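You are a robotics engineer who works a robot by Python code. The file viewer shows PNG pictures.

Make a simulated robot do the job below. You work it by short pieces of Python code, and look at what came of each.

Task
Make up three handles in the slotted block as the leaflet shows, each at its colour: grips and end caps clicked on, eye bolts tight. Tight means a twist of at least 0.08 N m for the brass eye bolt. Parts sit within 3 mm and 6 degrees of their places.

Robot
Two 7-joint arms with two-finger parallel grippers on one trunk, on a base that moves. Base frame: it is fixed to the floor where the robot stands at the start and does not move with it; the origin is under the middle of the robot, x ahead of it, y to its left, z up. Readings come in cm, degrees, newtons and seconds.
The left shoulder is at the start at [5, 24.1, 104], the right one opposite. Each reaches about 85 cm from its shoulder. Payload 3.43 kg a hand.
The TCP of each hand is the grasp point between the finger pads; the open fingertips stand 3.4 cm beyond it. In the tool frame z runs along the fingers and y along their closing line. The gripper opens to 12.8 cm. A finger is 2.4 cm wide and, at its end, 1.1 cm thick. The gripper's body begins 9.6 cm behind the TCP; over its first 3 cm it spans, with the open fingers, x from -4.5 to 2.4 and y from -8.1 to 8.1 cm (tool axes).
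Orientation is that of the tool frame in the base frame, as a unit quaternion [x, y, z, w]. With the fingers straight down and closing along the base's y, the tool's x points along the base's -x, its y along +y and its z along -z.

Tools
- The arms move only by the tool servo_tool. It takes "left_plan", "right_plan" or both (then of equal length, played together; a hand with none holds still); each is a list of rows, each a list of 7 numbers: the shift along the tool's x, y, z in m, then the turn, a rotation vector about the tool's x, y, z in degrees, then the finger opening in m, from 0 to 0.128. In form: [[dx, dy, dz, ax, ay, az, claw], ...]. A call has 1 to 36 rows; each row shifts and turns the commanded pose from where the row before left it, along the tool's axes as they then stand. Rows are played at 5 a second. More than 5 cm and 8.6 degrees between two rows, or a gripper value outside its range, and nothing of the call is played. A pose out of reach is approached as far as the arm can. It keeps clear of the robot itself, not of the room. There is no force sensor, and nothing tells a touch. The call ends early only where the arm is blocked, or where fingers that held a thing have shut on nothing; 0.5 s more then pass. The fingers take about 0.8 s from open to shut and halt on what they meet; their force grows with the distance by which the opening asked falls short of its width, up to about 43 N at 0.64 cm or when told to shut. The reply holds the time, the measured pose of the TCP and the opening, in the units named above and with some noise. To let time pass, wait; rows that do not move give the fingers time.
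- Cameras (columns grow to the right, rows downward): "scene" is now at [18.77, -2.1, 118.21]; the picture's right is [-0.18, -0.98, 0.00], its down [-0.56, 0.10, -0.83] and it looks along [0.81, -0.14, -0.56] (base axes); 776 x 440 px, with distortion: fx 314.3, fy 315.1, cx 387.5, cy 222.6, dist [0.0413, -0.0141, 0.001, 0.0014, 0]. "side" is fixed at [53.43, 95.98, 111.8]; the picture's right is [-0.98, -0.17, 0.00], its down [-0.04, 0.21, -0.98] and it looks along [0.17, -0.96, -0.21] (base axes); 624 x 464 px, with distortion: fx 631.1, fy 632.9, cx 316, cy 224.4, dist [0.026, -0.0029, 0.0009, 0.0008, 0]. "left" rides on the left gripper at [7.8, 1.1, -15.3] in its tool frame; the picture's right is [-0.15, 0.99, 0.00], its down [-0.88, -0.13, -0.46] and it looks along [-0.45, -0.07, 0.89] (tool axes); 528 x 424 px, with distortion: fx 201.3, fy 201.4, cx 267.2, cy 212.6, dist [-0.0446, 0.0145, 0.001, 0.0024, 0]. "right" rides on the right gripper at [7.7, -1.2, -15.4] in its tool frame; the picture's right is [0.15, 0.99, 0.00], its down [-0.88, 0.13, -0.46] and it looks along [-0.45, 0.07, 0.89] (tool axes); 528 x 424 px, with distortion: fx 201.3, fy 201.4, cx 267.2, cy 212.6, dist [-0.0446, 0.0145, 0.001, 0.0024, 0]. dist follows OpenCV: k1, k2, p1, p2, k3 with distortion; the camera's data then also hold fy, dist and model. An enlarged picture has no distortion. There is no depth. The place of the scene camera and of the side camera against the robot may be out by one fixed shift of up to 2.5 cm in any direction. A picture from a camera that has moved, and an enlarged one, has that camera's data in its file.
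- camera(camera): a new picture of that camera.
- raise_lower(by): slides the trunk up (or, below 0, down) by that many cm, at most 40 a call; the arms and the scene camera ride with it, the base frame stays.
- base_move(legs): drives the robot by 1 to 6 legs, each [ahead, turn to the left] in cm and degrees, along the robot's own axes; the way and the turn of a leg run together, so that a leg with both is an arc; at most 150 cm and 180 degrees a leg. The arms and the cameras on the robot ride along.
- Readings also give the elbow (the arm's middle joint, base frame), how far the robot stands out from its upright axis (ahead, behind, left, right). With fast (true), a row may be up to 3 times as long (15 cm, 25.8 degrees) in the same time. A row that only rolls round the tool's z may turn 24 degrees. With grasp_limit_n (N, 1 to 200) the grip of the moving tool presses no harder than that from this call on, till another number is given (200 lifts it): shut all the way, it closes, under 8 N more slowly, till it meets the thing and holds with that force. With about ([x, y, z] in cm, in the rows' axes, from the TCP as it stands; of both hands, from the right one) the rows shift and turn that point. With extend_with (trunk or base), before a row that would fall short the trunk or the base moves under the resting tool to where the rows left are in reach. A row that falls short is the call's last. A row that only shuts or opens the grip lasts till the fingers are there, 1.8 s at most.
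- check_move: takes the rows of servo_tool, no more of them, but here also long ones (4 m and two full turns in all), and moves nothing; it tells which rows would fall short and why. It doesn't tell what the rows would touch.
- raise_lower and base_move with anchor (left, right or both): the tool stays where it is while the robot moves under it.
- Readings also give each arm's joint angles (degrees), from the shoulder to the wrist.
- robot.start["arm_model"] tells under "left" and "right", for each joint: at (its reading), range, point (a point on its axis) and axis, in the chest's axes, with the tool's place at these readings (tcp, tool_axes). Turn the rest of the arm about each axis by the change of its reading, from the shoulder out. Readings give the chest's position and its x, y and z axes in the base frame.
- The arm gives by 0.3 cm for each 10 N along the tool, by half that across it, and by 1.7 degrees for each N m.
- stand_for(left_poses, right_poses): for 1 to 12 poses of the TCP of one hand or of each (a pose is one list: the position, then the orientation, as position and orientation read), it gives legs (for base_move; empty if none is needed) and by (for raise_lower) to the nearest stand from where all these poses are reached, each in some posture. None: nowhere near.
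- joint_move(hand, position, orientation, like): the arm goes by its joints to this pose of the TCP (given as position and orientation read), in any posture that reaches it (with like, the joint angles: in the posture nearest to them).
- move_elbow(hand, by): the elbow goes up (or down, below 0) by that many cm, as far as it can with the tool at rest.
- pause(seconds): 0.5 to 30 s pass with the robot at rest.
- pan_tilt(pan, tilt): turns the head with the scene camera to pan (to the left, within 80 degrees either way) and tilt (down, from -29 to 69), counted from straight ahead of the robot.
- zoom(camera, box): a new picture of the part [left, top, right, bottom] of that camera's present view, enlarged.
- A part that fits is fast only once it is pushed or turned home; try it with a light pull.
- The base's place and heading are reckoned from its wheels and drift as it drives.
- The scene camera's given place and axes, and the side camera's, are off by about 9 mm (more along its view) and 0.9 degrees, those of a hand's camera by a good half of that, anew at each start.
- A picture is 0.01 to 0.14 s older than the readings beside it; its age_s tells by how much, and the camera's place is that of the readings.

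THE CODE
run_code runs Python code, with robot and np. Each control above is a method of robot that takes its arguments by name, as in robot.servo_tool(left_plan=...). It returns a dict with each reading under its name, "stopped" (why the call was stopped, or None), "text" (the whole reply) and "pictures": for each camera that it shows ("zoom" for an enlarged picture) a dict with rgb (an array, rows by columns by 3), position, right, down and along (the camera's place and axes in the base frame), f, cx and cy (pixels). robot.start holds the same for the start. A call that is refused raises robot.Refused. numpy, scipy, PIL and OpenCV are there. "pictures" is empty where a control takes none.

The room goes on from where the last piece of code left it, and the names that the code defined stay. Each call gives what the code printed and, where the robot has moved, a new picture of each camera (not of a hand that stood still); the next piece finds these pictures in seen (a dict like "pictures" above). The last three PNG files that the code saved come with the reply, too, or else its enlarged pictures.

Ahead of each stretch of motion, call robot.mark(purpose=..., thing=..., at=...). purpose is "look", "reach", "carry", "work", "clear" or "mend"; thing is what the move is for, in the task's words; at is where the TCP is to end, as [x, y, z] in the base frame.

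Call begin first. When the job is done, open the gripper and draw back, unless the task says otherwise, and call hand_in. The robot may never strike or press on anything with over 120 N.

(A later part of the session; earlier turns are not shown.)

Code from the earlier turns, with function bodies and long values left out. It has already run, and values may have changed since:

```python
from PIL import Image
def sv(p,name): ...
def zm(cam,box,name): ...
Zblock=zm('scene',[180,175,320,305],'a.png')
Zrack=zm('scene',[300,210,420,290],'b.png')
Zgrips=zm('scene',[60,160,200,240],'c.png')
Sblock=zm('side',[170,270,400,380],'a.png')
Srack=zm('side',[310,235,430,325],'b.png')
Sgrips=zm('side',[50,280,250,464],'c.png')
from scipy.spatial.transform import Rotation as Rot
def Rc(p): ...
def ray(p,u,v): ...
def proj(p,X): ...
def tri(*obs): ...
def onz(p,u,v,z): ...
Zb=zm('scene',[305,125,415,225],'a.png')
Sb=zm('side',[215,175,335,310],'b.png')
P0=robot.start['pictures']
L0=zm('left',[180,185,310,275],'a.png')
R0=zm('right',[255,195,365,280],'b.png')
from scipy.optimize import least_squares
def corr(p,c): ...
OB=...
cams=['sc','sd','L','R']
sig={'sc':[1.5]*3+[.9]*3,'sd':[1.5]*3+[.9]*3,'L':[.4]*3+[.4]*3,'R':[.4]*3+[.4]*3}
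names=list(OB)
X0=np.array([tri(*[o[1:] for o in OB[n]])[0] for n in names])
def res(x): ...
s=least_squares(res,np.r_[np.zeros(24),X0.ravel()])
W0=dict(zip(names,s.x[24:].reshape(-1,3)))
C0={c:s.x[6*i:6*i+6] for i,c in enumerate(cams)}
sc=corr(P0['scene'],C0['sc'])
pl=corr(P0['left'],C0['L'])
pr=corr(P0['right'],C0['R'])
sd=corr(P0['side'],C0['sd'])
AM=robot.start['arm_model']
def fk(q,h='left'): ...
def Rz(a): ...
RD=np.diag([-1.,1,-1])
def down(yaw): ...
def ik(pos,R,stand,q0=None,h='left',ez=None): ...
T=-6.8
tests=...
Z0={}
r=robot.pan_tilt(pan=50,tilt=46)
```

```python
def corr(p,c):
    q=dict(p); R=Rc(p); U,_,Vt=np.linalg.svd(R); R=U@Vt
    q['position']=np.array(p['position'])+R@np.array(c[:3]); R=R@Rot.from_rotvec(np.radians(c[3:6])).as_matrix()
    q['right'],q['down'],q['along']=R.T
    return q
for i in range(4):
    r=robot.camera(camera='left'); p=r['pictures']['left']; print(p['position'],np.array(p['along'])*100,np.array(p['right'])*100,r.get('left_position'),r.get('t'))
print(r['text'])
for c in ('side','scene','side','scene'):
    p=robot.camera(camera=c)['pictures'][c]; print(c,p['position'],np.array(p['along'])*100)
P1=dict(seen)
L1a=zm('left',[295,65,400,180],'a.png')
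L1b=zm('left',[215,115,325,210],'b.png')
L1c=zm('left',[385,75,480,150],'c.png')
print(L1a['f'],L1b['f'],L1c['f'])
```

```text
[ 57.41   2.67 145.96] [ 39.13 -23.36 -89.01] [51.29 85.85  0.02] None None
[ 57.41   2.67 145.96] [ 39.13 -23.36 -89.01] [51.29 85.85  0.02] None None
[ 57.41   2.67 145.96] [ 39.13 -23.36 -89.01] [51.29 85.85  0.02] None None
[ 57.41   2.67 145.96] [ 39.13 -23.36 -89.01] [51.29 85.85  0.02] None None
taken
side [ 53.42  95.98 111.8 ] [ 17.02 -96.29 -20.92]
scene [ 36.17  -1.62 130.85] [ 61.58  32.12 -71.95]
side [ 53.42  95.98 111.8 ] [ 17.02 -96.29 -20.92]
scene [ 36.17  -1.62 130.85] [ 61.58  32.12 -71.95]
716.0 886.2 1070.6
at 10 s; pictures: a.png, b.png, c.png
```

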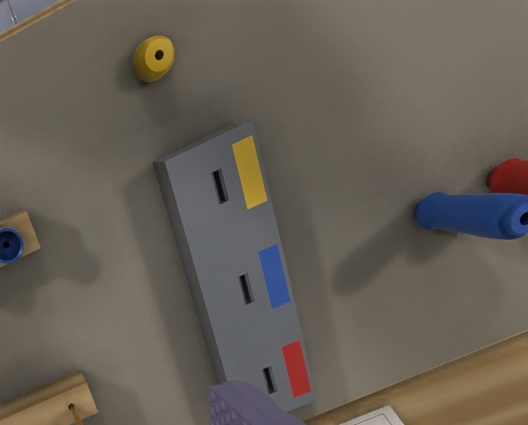

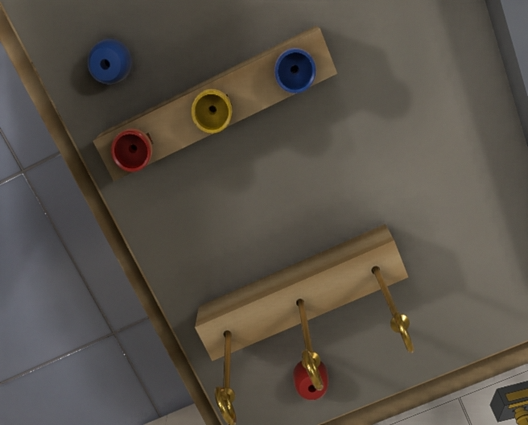

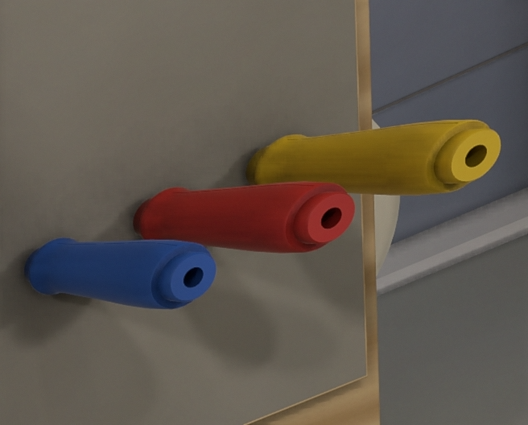

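```python
OB1={n:[({'sc':'sc0','sd':'side','L':'L0','R':'R0'}[o[0]],)+o[1:] for o in OB[n]] for n in OB}
for n,o in {'ycap':(L1a,159,54.5),'yslot':(L1a,220,186.5),'bslot':(L1a,246.5,288.5),'bsock':(L1b,295.5,70.5),'ysock':(L1b,211.5,110.5),'rsock':(L1b,131.5,151),'bcap':(L1b,105,64),'rcap':(L1b,311.5,388),'ygrip':(L1c,476,156),'rgrip':(L1c,331,218),'bgrip':(L1c,193.5,276.5)}.items(): OB1[n].append(('left',)+o)
for n,uv in {'ysock':(486,313),'rsock':(524,335.5),'rcap':(533,242),'ygrip':(299,141),'bgrip':(339.5,158.5),'bslot':(401,220)}.items(): OB1[n].append(('scene',P1['scene'])+uv)
cams=['sc0','side','L0','R0','left','scene']; SIG={'sc0':[3]*3+[2]*3,'side':[3]*3+[2]*3,'L0':[2]*3+[1.5]*3,'R0':[2]*3+[1.5]*3,'left':[.3]*3+[.3]*3,'scene':[2]*3+[1]*3,'right':[.5]*3+[.5]*3}
X0=np.array([W0[n] for n in names])
def res(x):
    C={c:x[6*i:6*i+6] for i,c in enumerate(cams)}; X=x[36:].reshape(-1,3); r=[]
    for c in cams: r+=list(C[c]/SIG[c])
    for n,Xn in zip(names,X):
        for c,p,u,v in OB1[n]: r+=list((proj(corr(p,C[c]),Xn)-[u,v])/0.7)
    D=dict(zip(names,X))
    for a,b in [('ycap','bcap'),('ycap','rcap'),('bsock','rsock'),('ygrip','bgrip')]: r.append((D[a][2]-D[b][2])/0.02)
    r.append((np.linalg.norm(D['bsock']-D['rsock'])-11.97)/0.03)
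    return np.array(r)
s=least_squares(res,np.r_[np.zeros(36),X0.ravel()]); print(s.cost); print(s.x[:36].reshape(6,6))
W1=dict(zip(names,s.x[36:].reshape(-1,3))); CC={c:s.x[6*i:6*i+6].copy() for i,c in enumerate(cams)}; CC['right']=np.zeros(6)
for n in names: print(n,W1[n],W1[n]-W0[n])
SZ={'scene':(776,440),'side':(624,464),'left':(528,424),'right':(528,424)}
def look(cam,X,half,name=None):
    p=robot.camera(camera=cam)['pictures'][cam]; q=corr(p,CC[cam]); u,v=proj(q,X)
    d=(np.array(X)-q['position'])@q['along']; h=half*p['f']/d; W,H=SZ[cam]; w=h*W/H
    box=[max(0,u-w),max(0,v-h),min(W,u+w),min(H,v+h)]
    z=robot.zoom(camera=cam,box=[int(round(b)) for b in box])['pictures']['zoom']; z['cam']=cam
    if name: sv(z,name)
    return z
def mosaic(ims,name,cols=2):
    ims=[i['rgb'] if isinstance(i,dict) else i for i in ims]
    h=max(i.shape[0] for i in ims); w=max(i.shape[1] for i in ims); rows=-(-len(ims)//cols)
    M=np.zeros((rows*h,cols*w,3),np.uint8)
    for k,i in enumerate(ims): M[(k//cols)*h:(k//cols)*h+i.shape[0],(k%cols)*w:(k%cols)*w+i.shape[1]]=i
    Image.fromarray(M).save(name)
SS={n:look('side',W1[n]-[0,0,dz],h) for n,dz,h in [('bsock',1,2.6),('ycap',1.5,2.6),('yslot',1.5,4),('col1',-1,3),('bslot',1.5,4),('rsock',1,3.5)]}
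mosaic([SS[n] for n in ['bsock','ycap','yslot','col1']],'a.png')
SS['yg1']=look('side',W1['ygrip']-[0,0,2.5],3.5); SS['yg2']=look('side',W1['ygrip']-[0,0,10],3.3); SS['bg']=look('side',W1['bgrip']-[0,0,6.3],7);SS['rg']=look('side',W1['rgrip']-[0,0,6.3],7)
mosaic([SS[n] for n in ['yg1','yg2','bg','rg']],'b.png')
print({n:p['f'] for n,p in SS.items()})
```

```text
15.74105655011262
[[-0.926  1.955 -2.097 -0.552  0.095  0.213]
 [ 0.442  0.611 -2.798  0.451  0.176  0.038]
 [ 0.002 -0.027 -0.201 -0.169 -0.027  0.064]
 [ 0.675 -0.205 -0.016 -0.32   0.735 -0.515]
 [-0.021  0.102  0.054  0.023 -0.088 -0.056]
 [-1.72   0.83  -1.032 -0.97   0.145  0.056]]
ycap [57.73  18.859 80.661] [-0.317  0.773  0.064]
yslot [68.301 19.069 82.154] [-0.311  0.779  0.068]
bslot [76.79  18.042 82.135] [-0.322  0.796  0.074]
c1 [65.244 22.916 82.163] [-0.325  0.779  0.069]
c2 [64.396 15.983 82.148] [-0.312  0.775  0.071]
c1b [65.276 22.996 77.705] [-0.322  0.78   0.063]
bsock [63.201  2.298 84.425] [-0.289  0.774  0.076]
ysock [62.532 -3.643 84.443] [-0.28   0.763  0.078]
rsock [61.866 -9.593 84.421] [-0.252  0.738  0.073]
bcap [56.488 -8.623 80.658] [-0.251  0.726  0.061]
ygrip [81.216 46.697 90.465] [-0.351  0.785  0.062]
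rgrip [80.572 40.739 90.445] [-0.354  0.77   0.057]
bgrip [79.858 34.732 90.471] [-0.34   0.784  0.065]
col1 [78.434  0.775 93.47 ] [-0.275  0.779  0.094]
col2 [77.758 -5.208 93.517] [-0.26   0.769  0.097]
col3 [ 77.068 -11.152  93.498] [-0.245  0.756  0.099]
rcap [84.815 -8.252 80.663] [-0.214  0.724  0.066]
{'bsock': 8808.3, 'ycap': 7441.4, 'yslot': 4933.6, 'col1': 7838.4, 'bslot': 5099.5, 'rsock': 7251.7, 'yg1': 3928.0, 'yg2': 4285.1, 'bg': 2363.2, 'rg': 2188.2}
at 10 s; pictures: a.png, b.png
```

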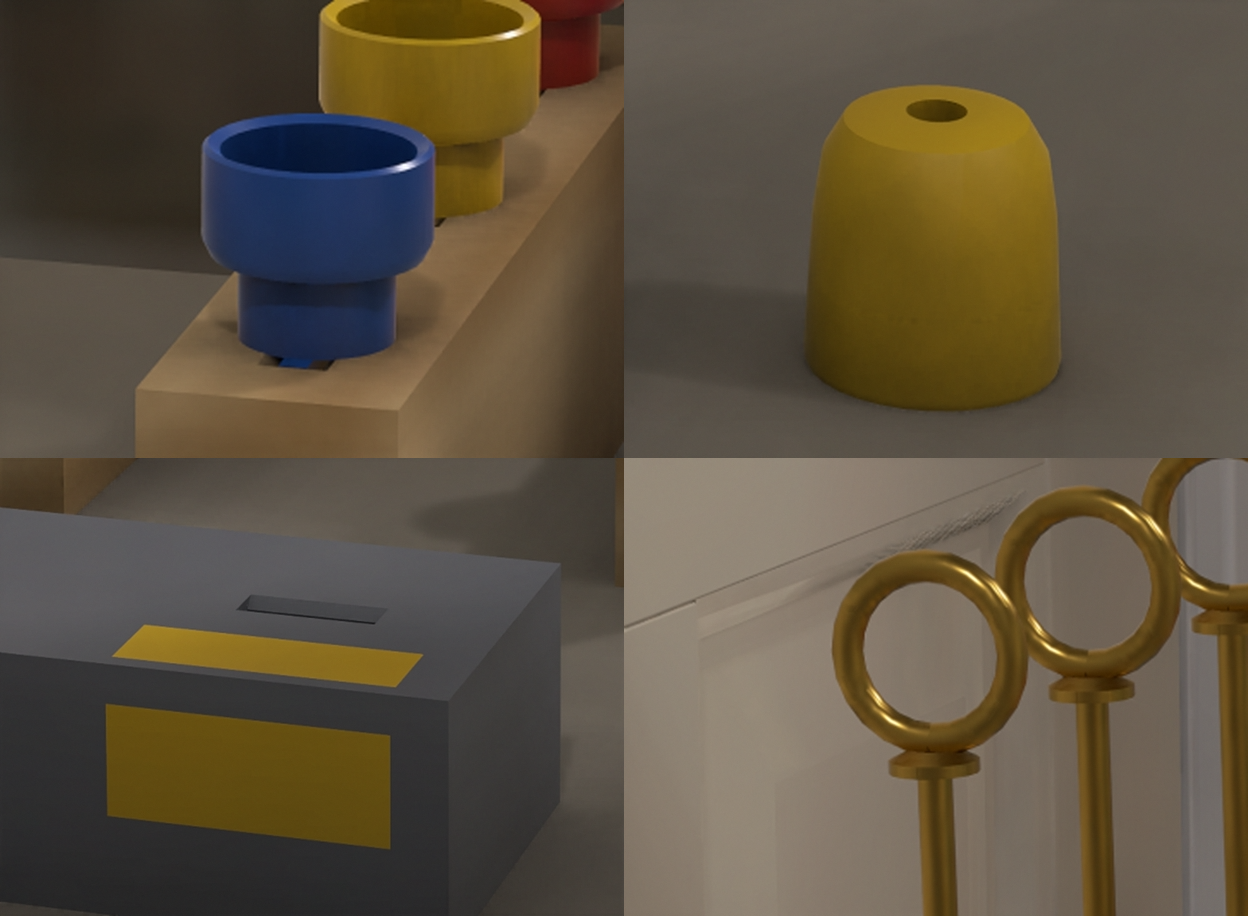

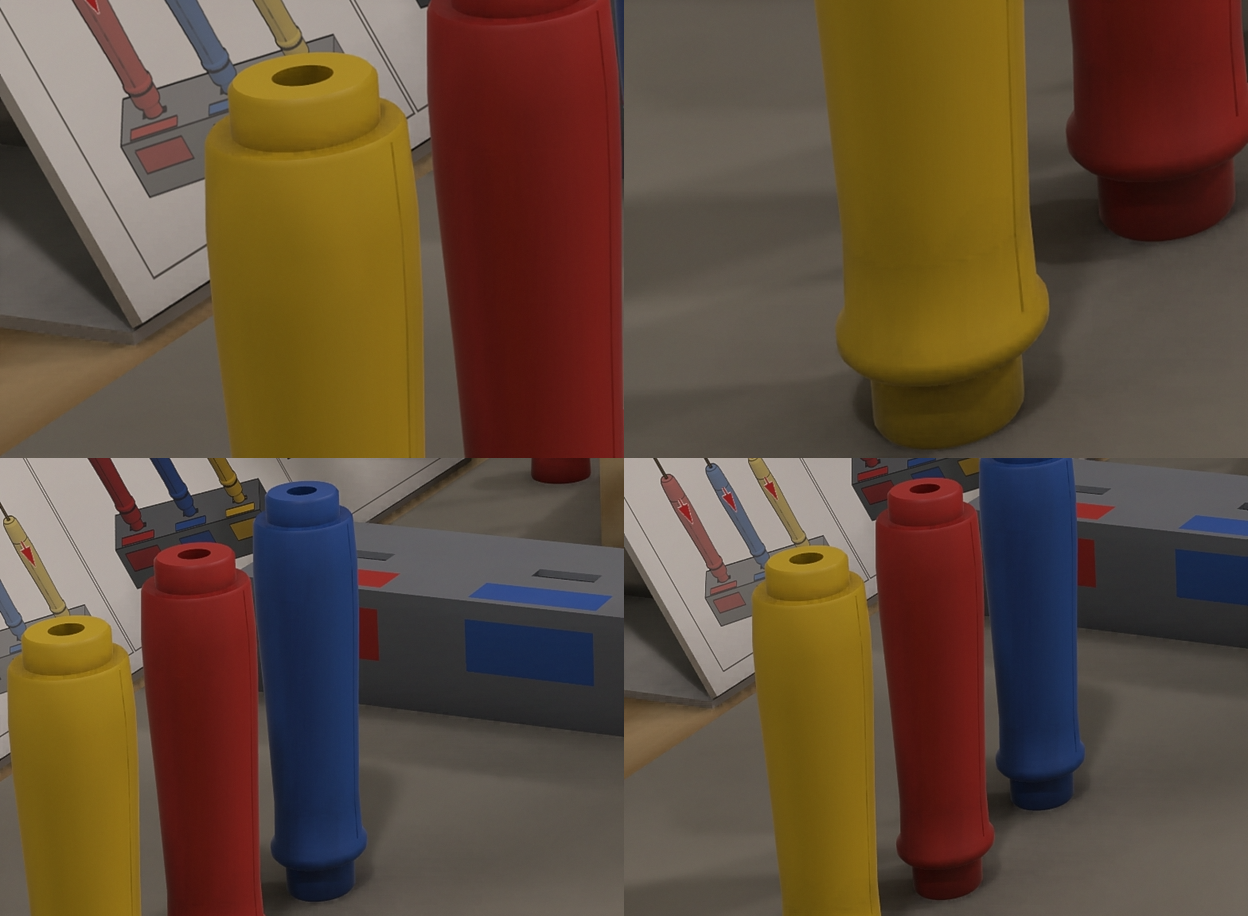

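```python
FT0=[robot.zoom(camera='left',box=b)['pictures']['zoom'] for b in ([150,170,240,242],[310,150,400,222])]
from scipy.spatial.transform import Slerp
from scipy.ndimage import gaussian_filter1d
class S: pass
S.pos=np.array([64.14,-1.36,130.42]); S.R=Rot.from_quat([0.194,0.981,-0.001,0.001]).as_matrix(); S.gap=12.8
def yawof(R,near=0):
    y=np.degrees(np.arctan2(-R[0,1],R[1,1])); return (y-near+180)%360-180+near
S.yaw=yawof(S.R)
def rows_from(poses):
    p,R=S.pos,S.R; rows=[]
    for q,Q,g in poses:
        rows.append([*(R.T@(q-p)/100),*np.degrees(Rot.from_matrix(R.T@Q).as_rotvec()),g/100]); p,R=q,Q
    return [[float(v) for v in r] for r in rows]
def plan(wps,v=3.5,w=7.5,rnd=1.0,acc=0.35):
    """wps: (x,y,z,yaw,gap[,speed]); rounded corners, eased speed"""
    pts=[np.r_[S.pos,S.yaw,S.gap]]; D=[pts[0]]; V=[]
    for wp in wps:
        b=np.array(wp[:5],float); a=pts[-1]; n=int(max(np.linalg.norm(b[:3]-a[:3])/0.02,abs(b[3]-a[3])/0.1,2))
        D+=list(np.linspace(a,b,n+1)[1:]); V+=[wp[5] if len(wp)>5 else v]*n; pts.append(b)
    D=np.array(D); V=np.array(V)
    if len(wps)>1 and rnd>0:
        k=int(rnd/0.02*4)+1; k=min(k,len(D)-1)
        E=np.r_[2*D[0]-D[k:0:-1],D,2*D[-1]-D[-2:-k-2:-1]]; D=gaussian_filter1d(E,rnd/0.02,axis=0,mode='nearest',truncate=min(4,k/(rnd/0.02)))[k:-k]
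    dl=np.linalg.norm(np.diff(D[:,:3],axis=0),axis=1); da=abs(np.diff(D[:,3]))
    ds=np.maximum(np.hypot(dl,da*v/w*0.5),1e-7); dt=np.maximum(np.maximum(dl/V,da/w),1e-7); vm=ds/dt; A=acc*v
    sp=vm.copy(); c=0
    for i in range(len(sp)): c=sp[i]=min(sp[i],np.sqrt(c*c+2*A*ds[i]))
    c=0
    for i in range(len(sp))[::-1]: c=sp[i]=min(sp[i],np.sqrt(c*c+2*A*ds[i]))
    t=np.r_[0,np.cumsum(ds/sp)]; n=max(1,int(np.ceil(t[-1]))); ts=np.linspace(0,t[-1],n+1)[1:]
    out=np.array([np.interp(ts,t,D[:,j]) for j in range(5)]).T; out[-1]=pts[-1]
    return out
def rep(r):
    S.m=np.array(r['left_position']); S.mR=Rot.from_quat(r['left_orientation']).as_matrix(); S.mgap=r['left_finger_gap']; S.r=r
    print('t',r['t'],'pos',S.m,'err',(S.m-S.pos).round(2),'yaw %.2f/%.2f'%(yawof(S.mR,S.yaw),S.yaw),'tilt',np.degrees(S.mR[:2,2]).round(2),'gap',S.mgap,'j',np.round(r['left_joint angles']).astype(int).tolist(),'el',np.round(r['left_elbow']).tolist(),'ch',r['chest position'][2],'STOP '+str(r['stopped']) if r['stopped'] else '')
def play(out,check=False,**kw):
    for k in range(0,len(out),36):
        o=out[k:k+36]; poses=[(x[:3],down(x[3]),float(np.clip(x[4],0,12.8))) for x in o]; rows=rows_from(poses)
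        if check: print(len(out),robot.check_move(left_plan=rows)['text']); return
        r=robot.servo_tool(left_plan=rows,**kw)
        S.pos,S.R,S.gap=poses[-1]; S.yaw=o[-1][3]; rep(r)
        if r['stopped']:
            print(r['text']); S.pos=S.m.copy(); S.R=S.mR; S.yaw=yawof(S.mR,S.yaw); raise RuntimeError('stopped')
    return r
def go(*wps,check=False,kw={},**a): return play(plan(wps,**a),check=check,**kw)
x,y,z=W1['ysock']
go((x,y,90,83.6,4.5),check=True)
robot.mark(purpose='reach',thing='yellow socket of the handle',at=[x,y,86.2])
go((x,y,90,83.6,4.5))
mosaic(FT0,'a.png')
```

```text
17 every row is in reach
t 14.1 pos [62.56 -3.64 89.84] err [ 0.03  0.   -0.16] yaw 83.68/83.60 tilt [-0.23  0.26] gap 4.59 j [112, 36, -127, 117, -83, 62, -1] el [63.0, 23.0, 128.0] ch 119.04
at 14 s; pictures: scene, left, side, a.png
```

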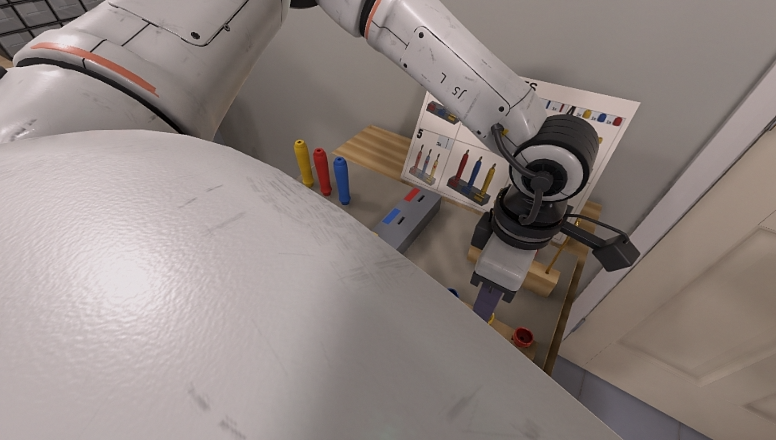

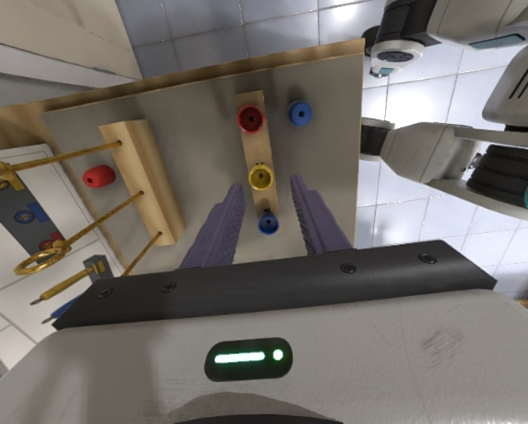

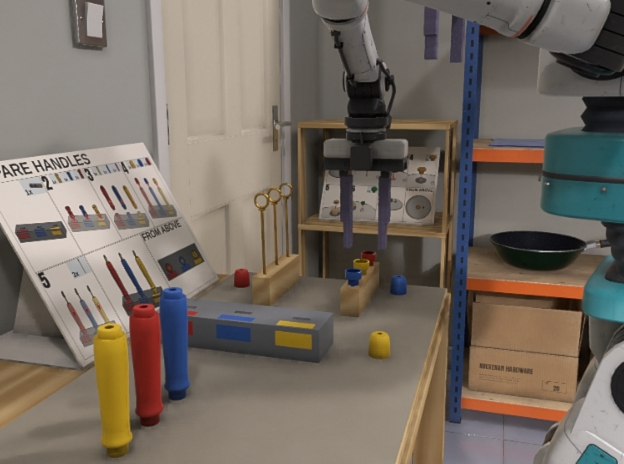

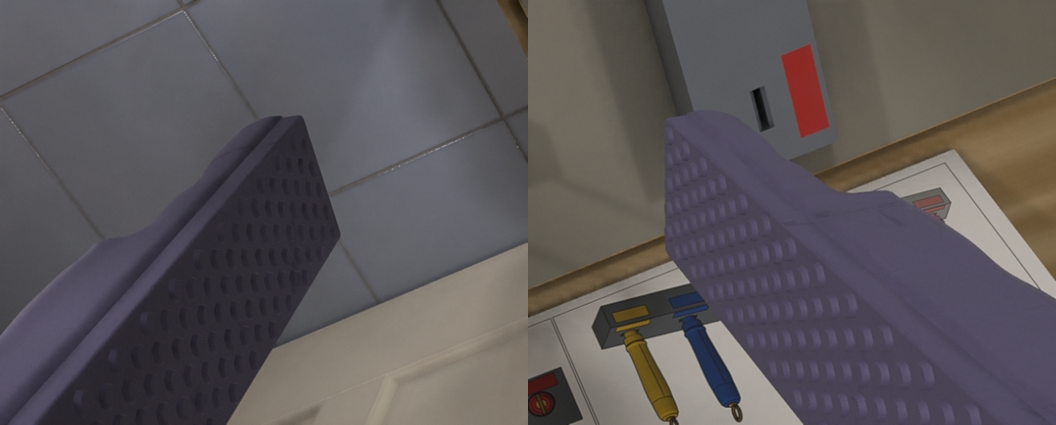

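```python
robot.mark(purpose='look',thing='slotted block',at=list(S.pos))
r=robot.pan_tilt(pan=25,tilt=38); rep(r)
A1=look('left',S.m+[0,-1,-5],7,'a.png')
A2=look('side',S.m+[0,0,-4.5],4.5,'b.png')
A3=look('left',[79,-5,82],10)
A4=look('scene',S.m+[0,0,-5],5)
A5=look('scene',[76,18,82],10)
A6=look('left',W1['bcap'],5)
mosaic([A3,A4,A6,A5],'c.png')
```

```text
t 15.4 pos [62.57 -3.64 89.88] err [ 0.04  0.   -0.12] yaw 83.52/83.60 tilt [-0.23  0.26] gap 4.59 j [112, 36, -127, 117, -83, 62, -1] el [63.0, 23.0, 128.0] ch 119.04
at 15 s; pictures: scene, side, a.png, b.png, c.png
```

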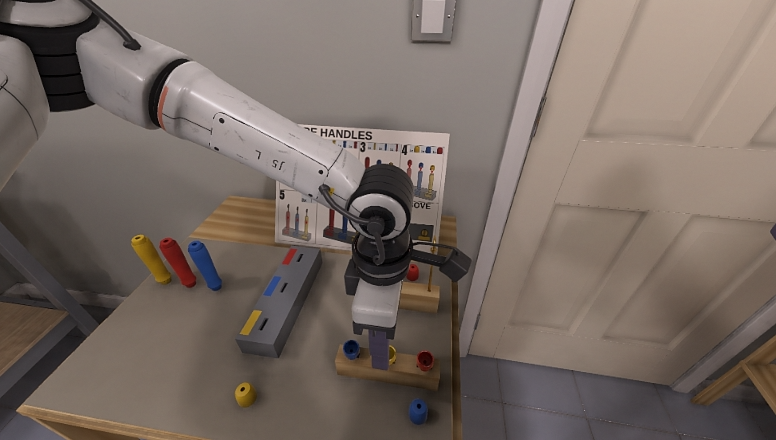

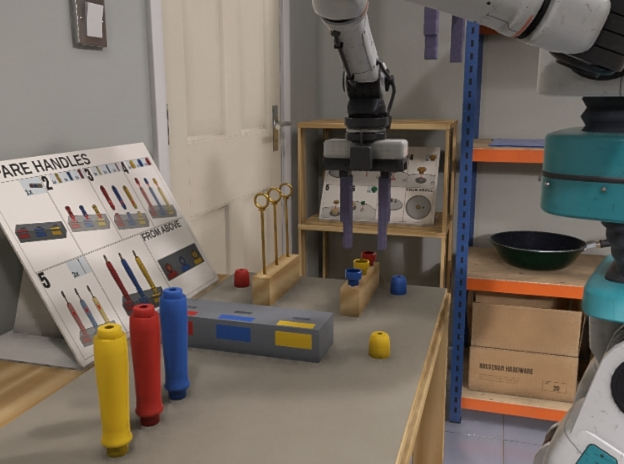

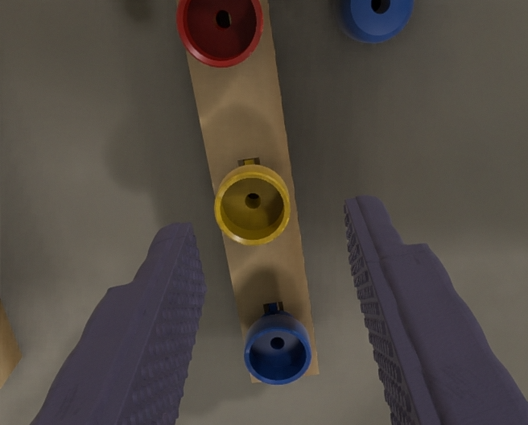

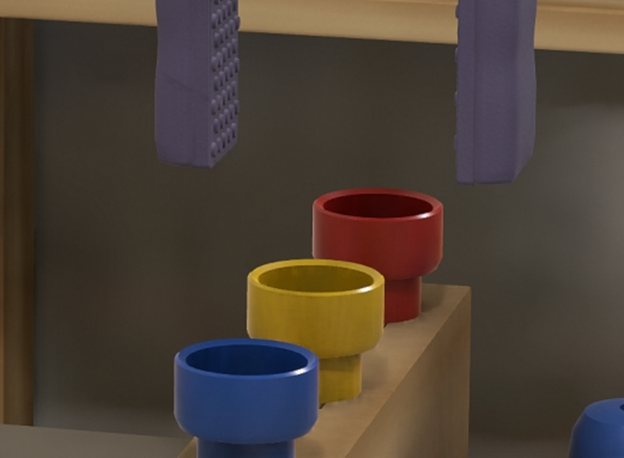

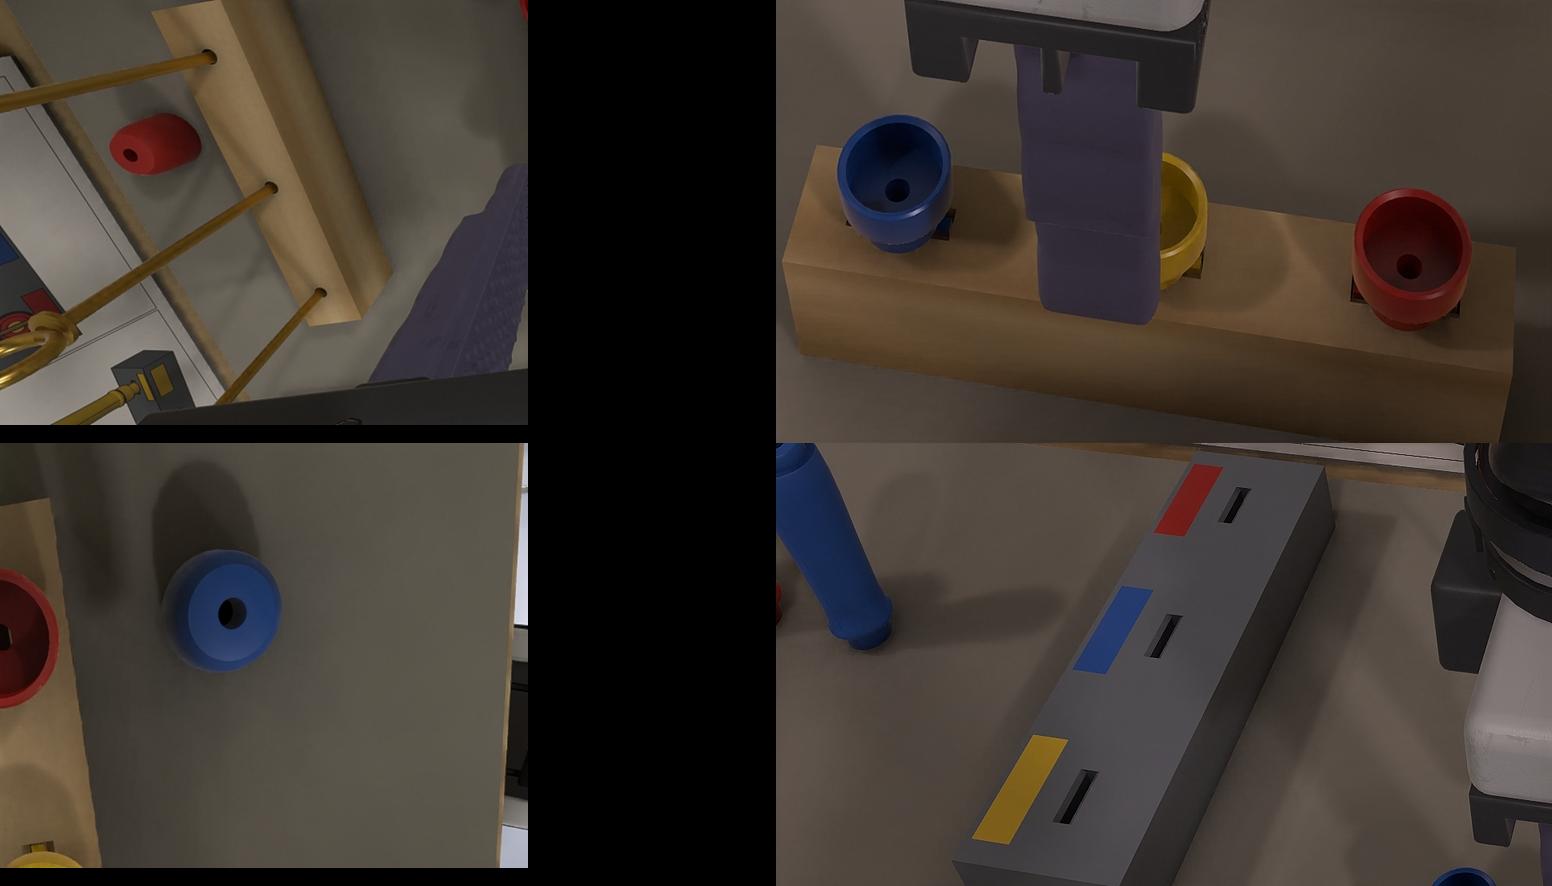

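```python
ms=[]
for pos,q,p in [(robot.start['left_position'],robot.start['left_orientation'],P0['left']),([64.14,-1.36,130.42],[0.194,0.981,-0.001,0.001],L1a),(S.m,S.r['left_orientation'],A1)]:
    R=Rot.from_quat(q).as_matrix(); ms.append((R.T@(p['position']-np.array(pos)),R.T@Rc(p))); print(ms[-1][0],Rot.from_matrix(ms[-1][1]).as_rotvec(degrees=True), Rc(p).T@(np.array(pos)-p['position']))
MR=Rot.from_matrix([m[1] for m in ms]).mean().as_matrix(); MT=np.mean([m[0] for m in ms],0)
def tcp_of(p):
    R=Rc(p)@MR.T; return p['position']-R@MT,R
for n,o in [('ysock',('left',A1,253,208.5)),('bsock',('left',A1,278.5,356)),('rsock',('left',A1,220.5,21)),('bcap',('left',A6,232,170)),('rcap',('left',A3,130,155)),('bsock',('scene',A4,119.5,169)),('rsock',('scene',A4,636,246)),('yslot',('scene',A5,299.5,353.5)),('bslot',('scene',A5,388,193)),('c1',('scene',A5,176,418))]: OB1[n].append(o)
for n in OB1: OB1[n]=[o for o in OB1[n] if o[1] is not P1['scene']]
OB1['h1']=[('sc0',Zb,262,315),('side',Sb,277,336),('left',A3,321,292.5),('left',L1b,375.5,269.5)]
OB1['h2']=[('sc0',Zb,382,311),('side',Sb,319,305),('left',A3,271.5,187.5),('left',L1b,300.5,302)]
OB1['h3']=[('sc0',Zb,502,307),('side',Sb,357,277),('left',A3,209,57),('left',L1b,227,334)]
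OB1['rslot']=[('scene',A5,458.5,62),('left',FT0[1],233.5,109),('sc0',Zblock,419.5,48.5)]
names=list(OB1)
for n in names:
    if n not in W1: W1[n]=tri(*[(corr(o[1],CC[o[0]]),o[2],o[3]) for o in OB1[n]])[0]
T0=tcp_of(FT0[0]); T1=tcp_of(A1)
FO=[('left',FT0[0],T0,12.81,1,-1,303,116),('left',FT0[0],T0,12.81,-1,-1,341,236),('left',FT0[1],T0,12.81,1,1,138,118),('left',FT0[1],T0,12.81,-1,1,138,249),
('left',A1,T1,4.59,1,1,345,200),('left',A1,T1,4.59,1,-1,192,224),('left',A1,T1,4.59,-1,-1,207,290),
('side',A2,T1,4.59,-1,-1,211,167),('side',A2,T1,4.59,1,-1,237,141),('side',A2,T1,4.59,-1,1,457,181)]
SIG['left']=[.5]*3+[.6]*3
def res(x,v=False):
    C={c:x[6*i:6*i+6] for i,c in enumerate(cams)}; X=x[39:].reshape(-1,3); a,b,zt=x[36:39]; r=[(a-1.15)/.1,b/.1,(zt-3.4)/.05]
    for c in cams: r+=list(C[c]/SIG[c])
    for n,Xn in zip(names,X):
        for c,p,u,w in OB1[n]:
            e=proj(corr(p,C[c]),Xn)-[u,w]; r+=list(e/0.8)
            if v and abs(e).max()>1.5: print(n,c,e)
    for c,p,(tp,tR),g,sx,sy,u,w in FO:
        e=proj(corr(p,C[c]),tp+tR@[sx*a,sy*(g/2+b),zt])-[u,w]; r+=list(e/2)
        if v: print('f',c,e)
    D=dict(zip(names,X))
    for a,b in [('ycap','bcap'),('ycap','rcap'),('bsock','rsock'),('ygrip','bgrip'),('yslot','rslot')]: r.append((D[a][2]-D[b][2])/0.02)
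    return np.array(r)
s=least_squares(res,np.r_[np.concatenate([CC[c] for c in cams]),1.15,0,3.4,np.array([W1[n] for n in names]).ravel()]); print(s.cost); res(s.x,True); print(s.x[:36].reshape(6,6),s.x[36:39])
W2=dict(zip(names,s.x[39:].reshape(-1,3))); CC.update({c:s.x[6*i:6*i+6].copy() for i,c in enumerate(cams)})
for n in names: print(n,W2[n],W2[n]-W1[n])
print(proj(corr(A4,CC['scene']),[T1[0]+T1[1]@[sx*1.15,4.59/2+1.1,3.4] for sx in(-1,1)]))
```

```text
[  7.938   1.185 -15.352] [-20.075 -23.196  96.386] [-0.022  0.151 17.323]
[  7.721   1.141 -15.56 ] [-20.002 -23.07   96.48 ] [-0.011 -0.099 17.407]
[  7.637   1.126 -15.456] [-19.974 -23.068  96.394] [-0.009 -0.125 17.275]
20.239455116595924
f left [0.588 0.452]
f left [ 0.993 -0.786]
f left [-0.049  0.606]
f left [0.411 0.241]
f left [ 0.189 -0.476]
f left [-0.092 -1.608]
f left [-0.23  -0.756]
f side [-0.94  -0.558]
f side [-0.246 -1.271]
f side [-0.791  0.981]
[[-0.871  1.993 -1.626 -0.486  0.405  0.385]
 [-0.717  0.881 -2.769  0.444  0.472  0.093]
 [-0.035  0.324  0.252 -0.28  -0.186  0.357]
 [ 0.17  -0.005  0.379 -0.323  0.676 -0.317]
 [ 0.024  0.595  0.434 -0.098 -0.272  0.269]
 [-1.133  1.403 -1.221 -0.59   0.379  0.066]] [1.158 0.098 3.398]
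ycap [58.478 18.566 80.182] [ 0.748 -0.293 -0.479]
yslot [69.118 18.724 81.696] [ 0.817 -0.345 -0.457]
bslot [77.652 17.625 81.661] [ 0.863 -0.417 -0.473]
c1 [66.056 22.6   81.694] [ 0.812 -0.317 -0.469]
c2 [65.166 15.634 81.681] [ 0.769 -0.35  -0.467]
c1b [66.092 22.678 77.209] [ 0.817 -0.318 -0.495]
bsock [63.873  1.884 83.977] [ 0.671 -0.414 -0.448]
ysock [63.172 -4.101 83.989] [ 0.64  -0.458 -0.454]
rsock [ 62.479 -10.073  83.973] [ 0.613 -0.48  -0.448]
bcap [57.089 -9.072 80.177] [ 0.601 -0.449 -0.481]
ygrip [82.267 46.424 90.042] [ 1.051 -0.272 -0.423]
rgrip [81.584 40.44  90.023] [ 1.012 -0.299 -0.422]
bgrip [80.831 34.408 90.049] [ 0.973 -0.325 -0.422]
col1 [79.212  0.261 93.077] [ 0.779 -0.514 -0.393]
col2 [78.501 -5.756 93.125] [ 0.743 -0.548 -0.392]
col3 [ 77.777 -11.735  93.107] [ 0.709 -0.584 -0.391]
rcap [85.579 -8.858 80.185] [ 0.764 -0.606 -0.478]
h1 [78.886  0.192 82.173] [ 0.515 -0.129 -0.227]
h2 [78.176 -5.796 82.164] [ 0.512 -0.138 -0.279]
h3 [ 77.476 -11.811  82.162] [ 0.525 -0.164 -0.348]
rslot [86.113 16.529 81.698] [ 0.849 -0.486 -0.608]
[[267.262 312.394]
 [375.595 329.078]]
at 15 s; pictures: none, as the robot has not moved
```

```python
def cam_tcp():
    p=robot.camera(camera='left')['pictures']['left']; t,R=tcp_of(p); S.off=S.pos-t
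    print('camTCP',t.round(2),'cmd-cam',S.off.round(2),'yaw %.2f'%yawof(R,S.yaw),'tilt',np.degrees(R[:2,2]).round(2)); return t,R
def grip(g,n=None):
    kw={} if n is None else {'grasp_limit_n':n}
    return play(np.array([np.r_[S.pos,S.yaw,g]]),**kw)
t,R=cam_tcp()
x,y,z=W2['ysock']+[0,0,1.8]+S.off
robot.mark(purpose='reach',thing='yellow socket of the handle',at=[x,y,z])
go((x,y,z+2,83.4,4.5),(x,y,z,83.4,4.5),v=1.5,rnd=0.4)
cam_tcp()
B0=look('left',W2['ysock'],4)
grip(0,25)
t,R=cam_tcp()
B1=look('left',W2['ysock'],4);B2=look('side',W2['ysock'],3.5);B3=look('scene',W2['ysock'],3.5)
mosaic([B0,B1,B2,B3],'a.png')
```

```text
camTCP [62.6  -3.53 89.87] cmd-cam [-0.07 -0.11  0.13] yaw 83.55 tilt [-0.23  0.2 ]
t 16.9 pos [63.28 -4.2  85.97] err [0.18 0.01 0.06] yaw 83.52/83.40 tilt [-0.23  0.26] gap 4.59 j [104, 35, -125, 113, -89, 61, 0] el [64.0, 22.0, 124.0] ch 119.15 
camTCP [63.21 -4.14 85.88] cmd-cam [-0.11 -0.07  0.03] yaw 83.51 tilt [-0.27  0.3 ]
t 18.5 pos [63.26 -4.21 85.97] err [0.16 0.   0.06] yaw 83.51/83.40 tilt [-0.24  0.09] gap 2.56 j [104, 35, -125, 113, -89, 61, 0] el [64.0, 22.0, 124.0] ch 119.15 
camTCP [63.18 -4.19 85.88] cmd-cam [-0.08 -0.03  0.04] yaw 83.49 tilt [-0.17  0.21]
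at 19 s; pictures: scene, left, side, a.png
```

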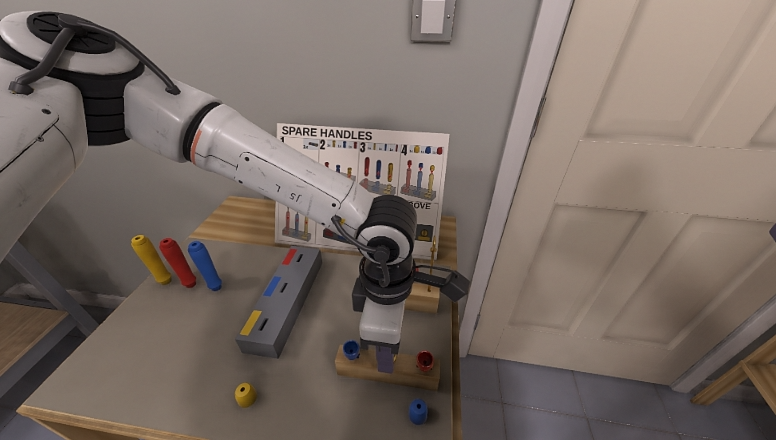

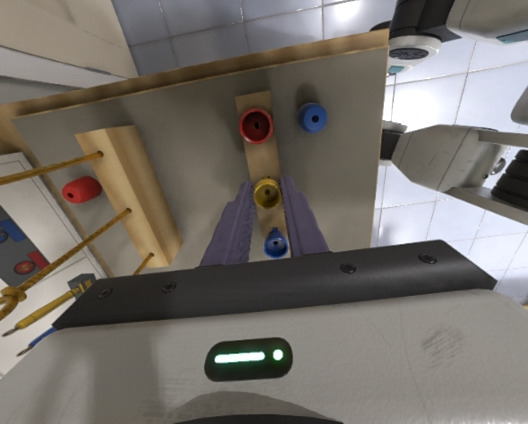

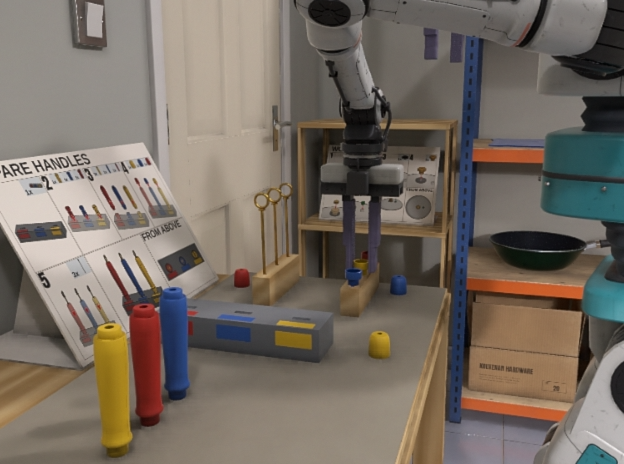

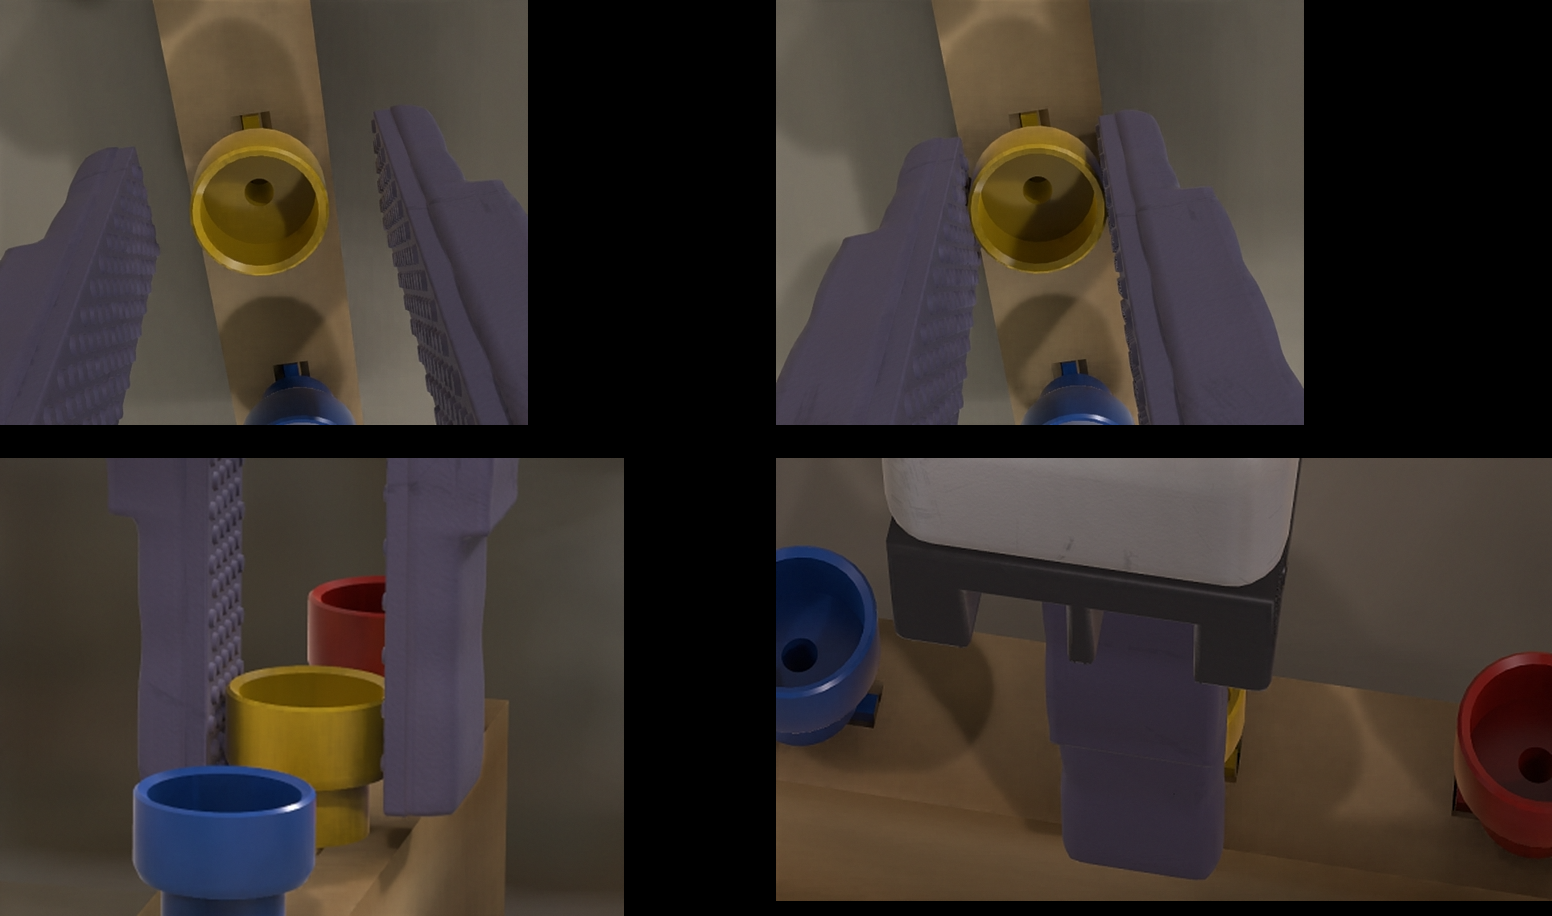

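```python
inh=R.T@(W2['ysock']-t); print('in hand',inh)
x0,y0,z0=S.pos; x,y,_=W2['yslot']-down(-7.3)@[inh[0],0,0]+[-0.08,-0.05,0]
robot.mark(purpose='carry',thing='yellow socket of the handle',at=[x,y,85.8])
go((x0,y0,z0+4,83.4,0,1.2),(x0,y0,z0+7.5,83.4,0),(x,y,z0+7,-7.3,0),(x,y,z0+4.6,-7.3,0),v=3,rnd=0.9)
t,R=cam_tcp()
B1=look('left',W2['yslot']+[0,0,2],5);B2=look('side',W2['yslot']+[0,0,2.5],4.5);B3=look('scene',W2['yslot']+[0,0,2],4)
B4=look('left',W2['yslot']+[3,0,0],10)
mosaic([B4,B1,B2,B3],'a.png')
```

```text
in hand [-0.081  0.009  1.889]
t 22.4 pos [68.2  15.27 92.98] err [-0.76 -3.41  2.47] yaw 5.73/-7.30 tilt [-0.35  0.1 ] gap 0.0 j [115, 77, -122, 119, -89, 81, -111] el [53.0, 41.0, 122.0] ch 118.88 STOP stopped in row 17 (left hand): the held thing left the tool; the commanded pose is now the measured one
t: 22.4
left_position: [68.2, 15.27, 92.98]
left_orientation: [-0.05, 0.999, 0.001, -0.003]
left_finger_gap: 0.0
left_joint angles: [114.8, 76.8, -122.2, 119.3, -88.8, 80.6, -111.0]
left_elbow: [53.29, 40.7, 121.6]
right_position: [50.04, -36.15, 121.27]
right_orientation: [0.195, 0.981, -0.001, 0.0]
right_finger_gap: 12.83
right_joint angles: [118.6, 38.9, -78.9, 95.6, -62.6, 115.2, -114.9]
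right_elbow: [29.18, -52.87, 131.22]
left joints allow a turn about the tool's z of: [60.0, -280.0]
trunk travel left (down, up): [-36.0, 4.1]
robot x, y, heading: [19.93, -3.9, -22.3]
stands out: [44.5, 28.0, 60.6, 48.8]
chest position: [20.31, -3.84, 118.88]
chest axes: [[0.924, -0.3824, -0.0001], [0.3824, 0.924, 0.0001], [0.0, -0.0001, 1.0]]
head pan, tilt: [25.0, 38.0]
stopped in row 17 (left hand): the held thing left the tool; the commanded pose is now the measured one
Traceback (most recent call last):
  File "code16", line 5, in <module>
    go((x0,y0,z0+4,83.4,0,1.2),(x0,y0,z0+7.5,83.4,0),(x,y,z0+7,-7.3,0),(x,y,z0+4.6,-7.3,0),v=3,rnd=0.9)
    ~~^^^^^^^^^^^^^^^^^^^^^^^^^^^^^^^^^^^^^^^^^^^^^^^^^^^^^^^^^^^^^^^^^^^^^^^^^^^^^^^^^^^^^^^^^^^^^^^^^
  File "code12", line 46, in go
    def go(*wps,check=False,kw={},**a): return play(plan(wps,**a),check=check,**kw)
                                               ~~~~^^^^^^^^^^^^^^^^^^^^^^^^^^^^^^^^
  File "code12", line 44, in play
    print(r['text']); S.pos=S.m.copy(); S.R=S.mR; S.yaw=yawof(S.mR,S.yaw); raise RuntimeError('stopped')
                                                                           ^^^^^^^^^^^^^^^^^^^^^^^^^^^^^
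RuntimeError: stopped
at 22 s; pictures: scene, left, side
```

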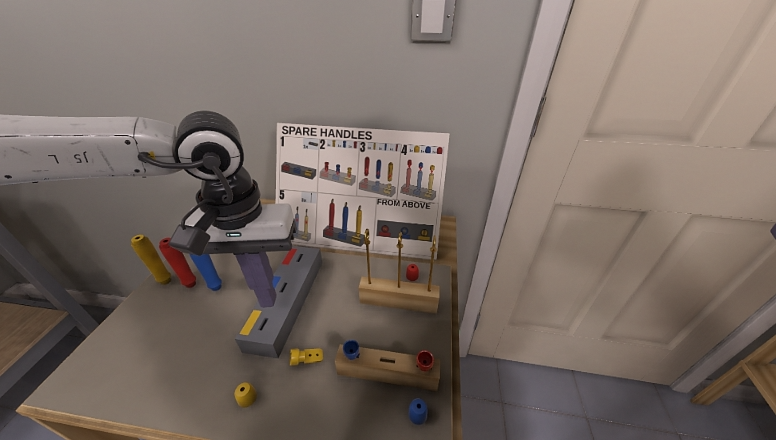

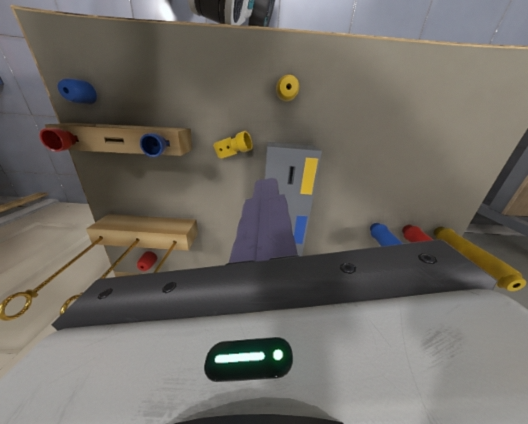

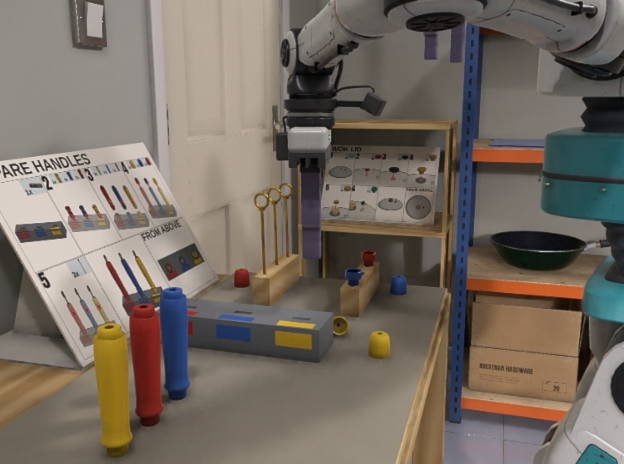

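```python
t,R=cam_tcp()
X,e=tri((corr(seen['scene'],CC['scene']),305,356),(corr(seen['left'],CC['left']),234,144)); print(X,e)
F1=look('left',X,4);F2=look('side',X,3);F3=look('scene',X,3);F4=look('right',X,6)
mosaic([F1,F4,F2,F3],'a.png')
G1=look('left',W2['yslot']+[-3,0,0],9); G2=look('left',W2['bsock']+[-2,-5,0],9); G3=look('scene',W2['ysock'],5); G4=look('side',W2['bsock']-[0,0,1],2.6)
mosaic([G1,G2,G4,G3],'b.png')
for n,p in [('bsock',G3),('rsock',G3),('bsock',G4),('bsock',G2),('rsock',G2),('bcap',G2),('yslot',G1),('ycap',G1)]: print(n,p['cam'],proj(corr(p,CC[p['cam']]),W2[n]))
```

```text
camTCP [68.06 15.44 92.91] cmd-cam [ 0.14 -0.17  0.07] yaw 5.76 tilt [-0.27  0.1 ]
[65.011 10.714 78.459] [0.168, 0.168]
bsock scene [128.447 184.418]
rsock scene [654.446 262.875]
bsock side [310.58  144.113]
bsock left [387.912 253.687]
rsock left [120.28  236.351]
bcap left [157.35  105.404]
yslot left [262.934 283.257]
ycap left [255.518  13.61 ]
at 22 s; pictures: a.png, b.png
```

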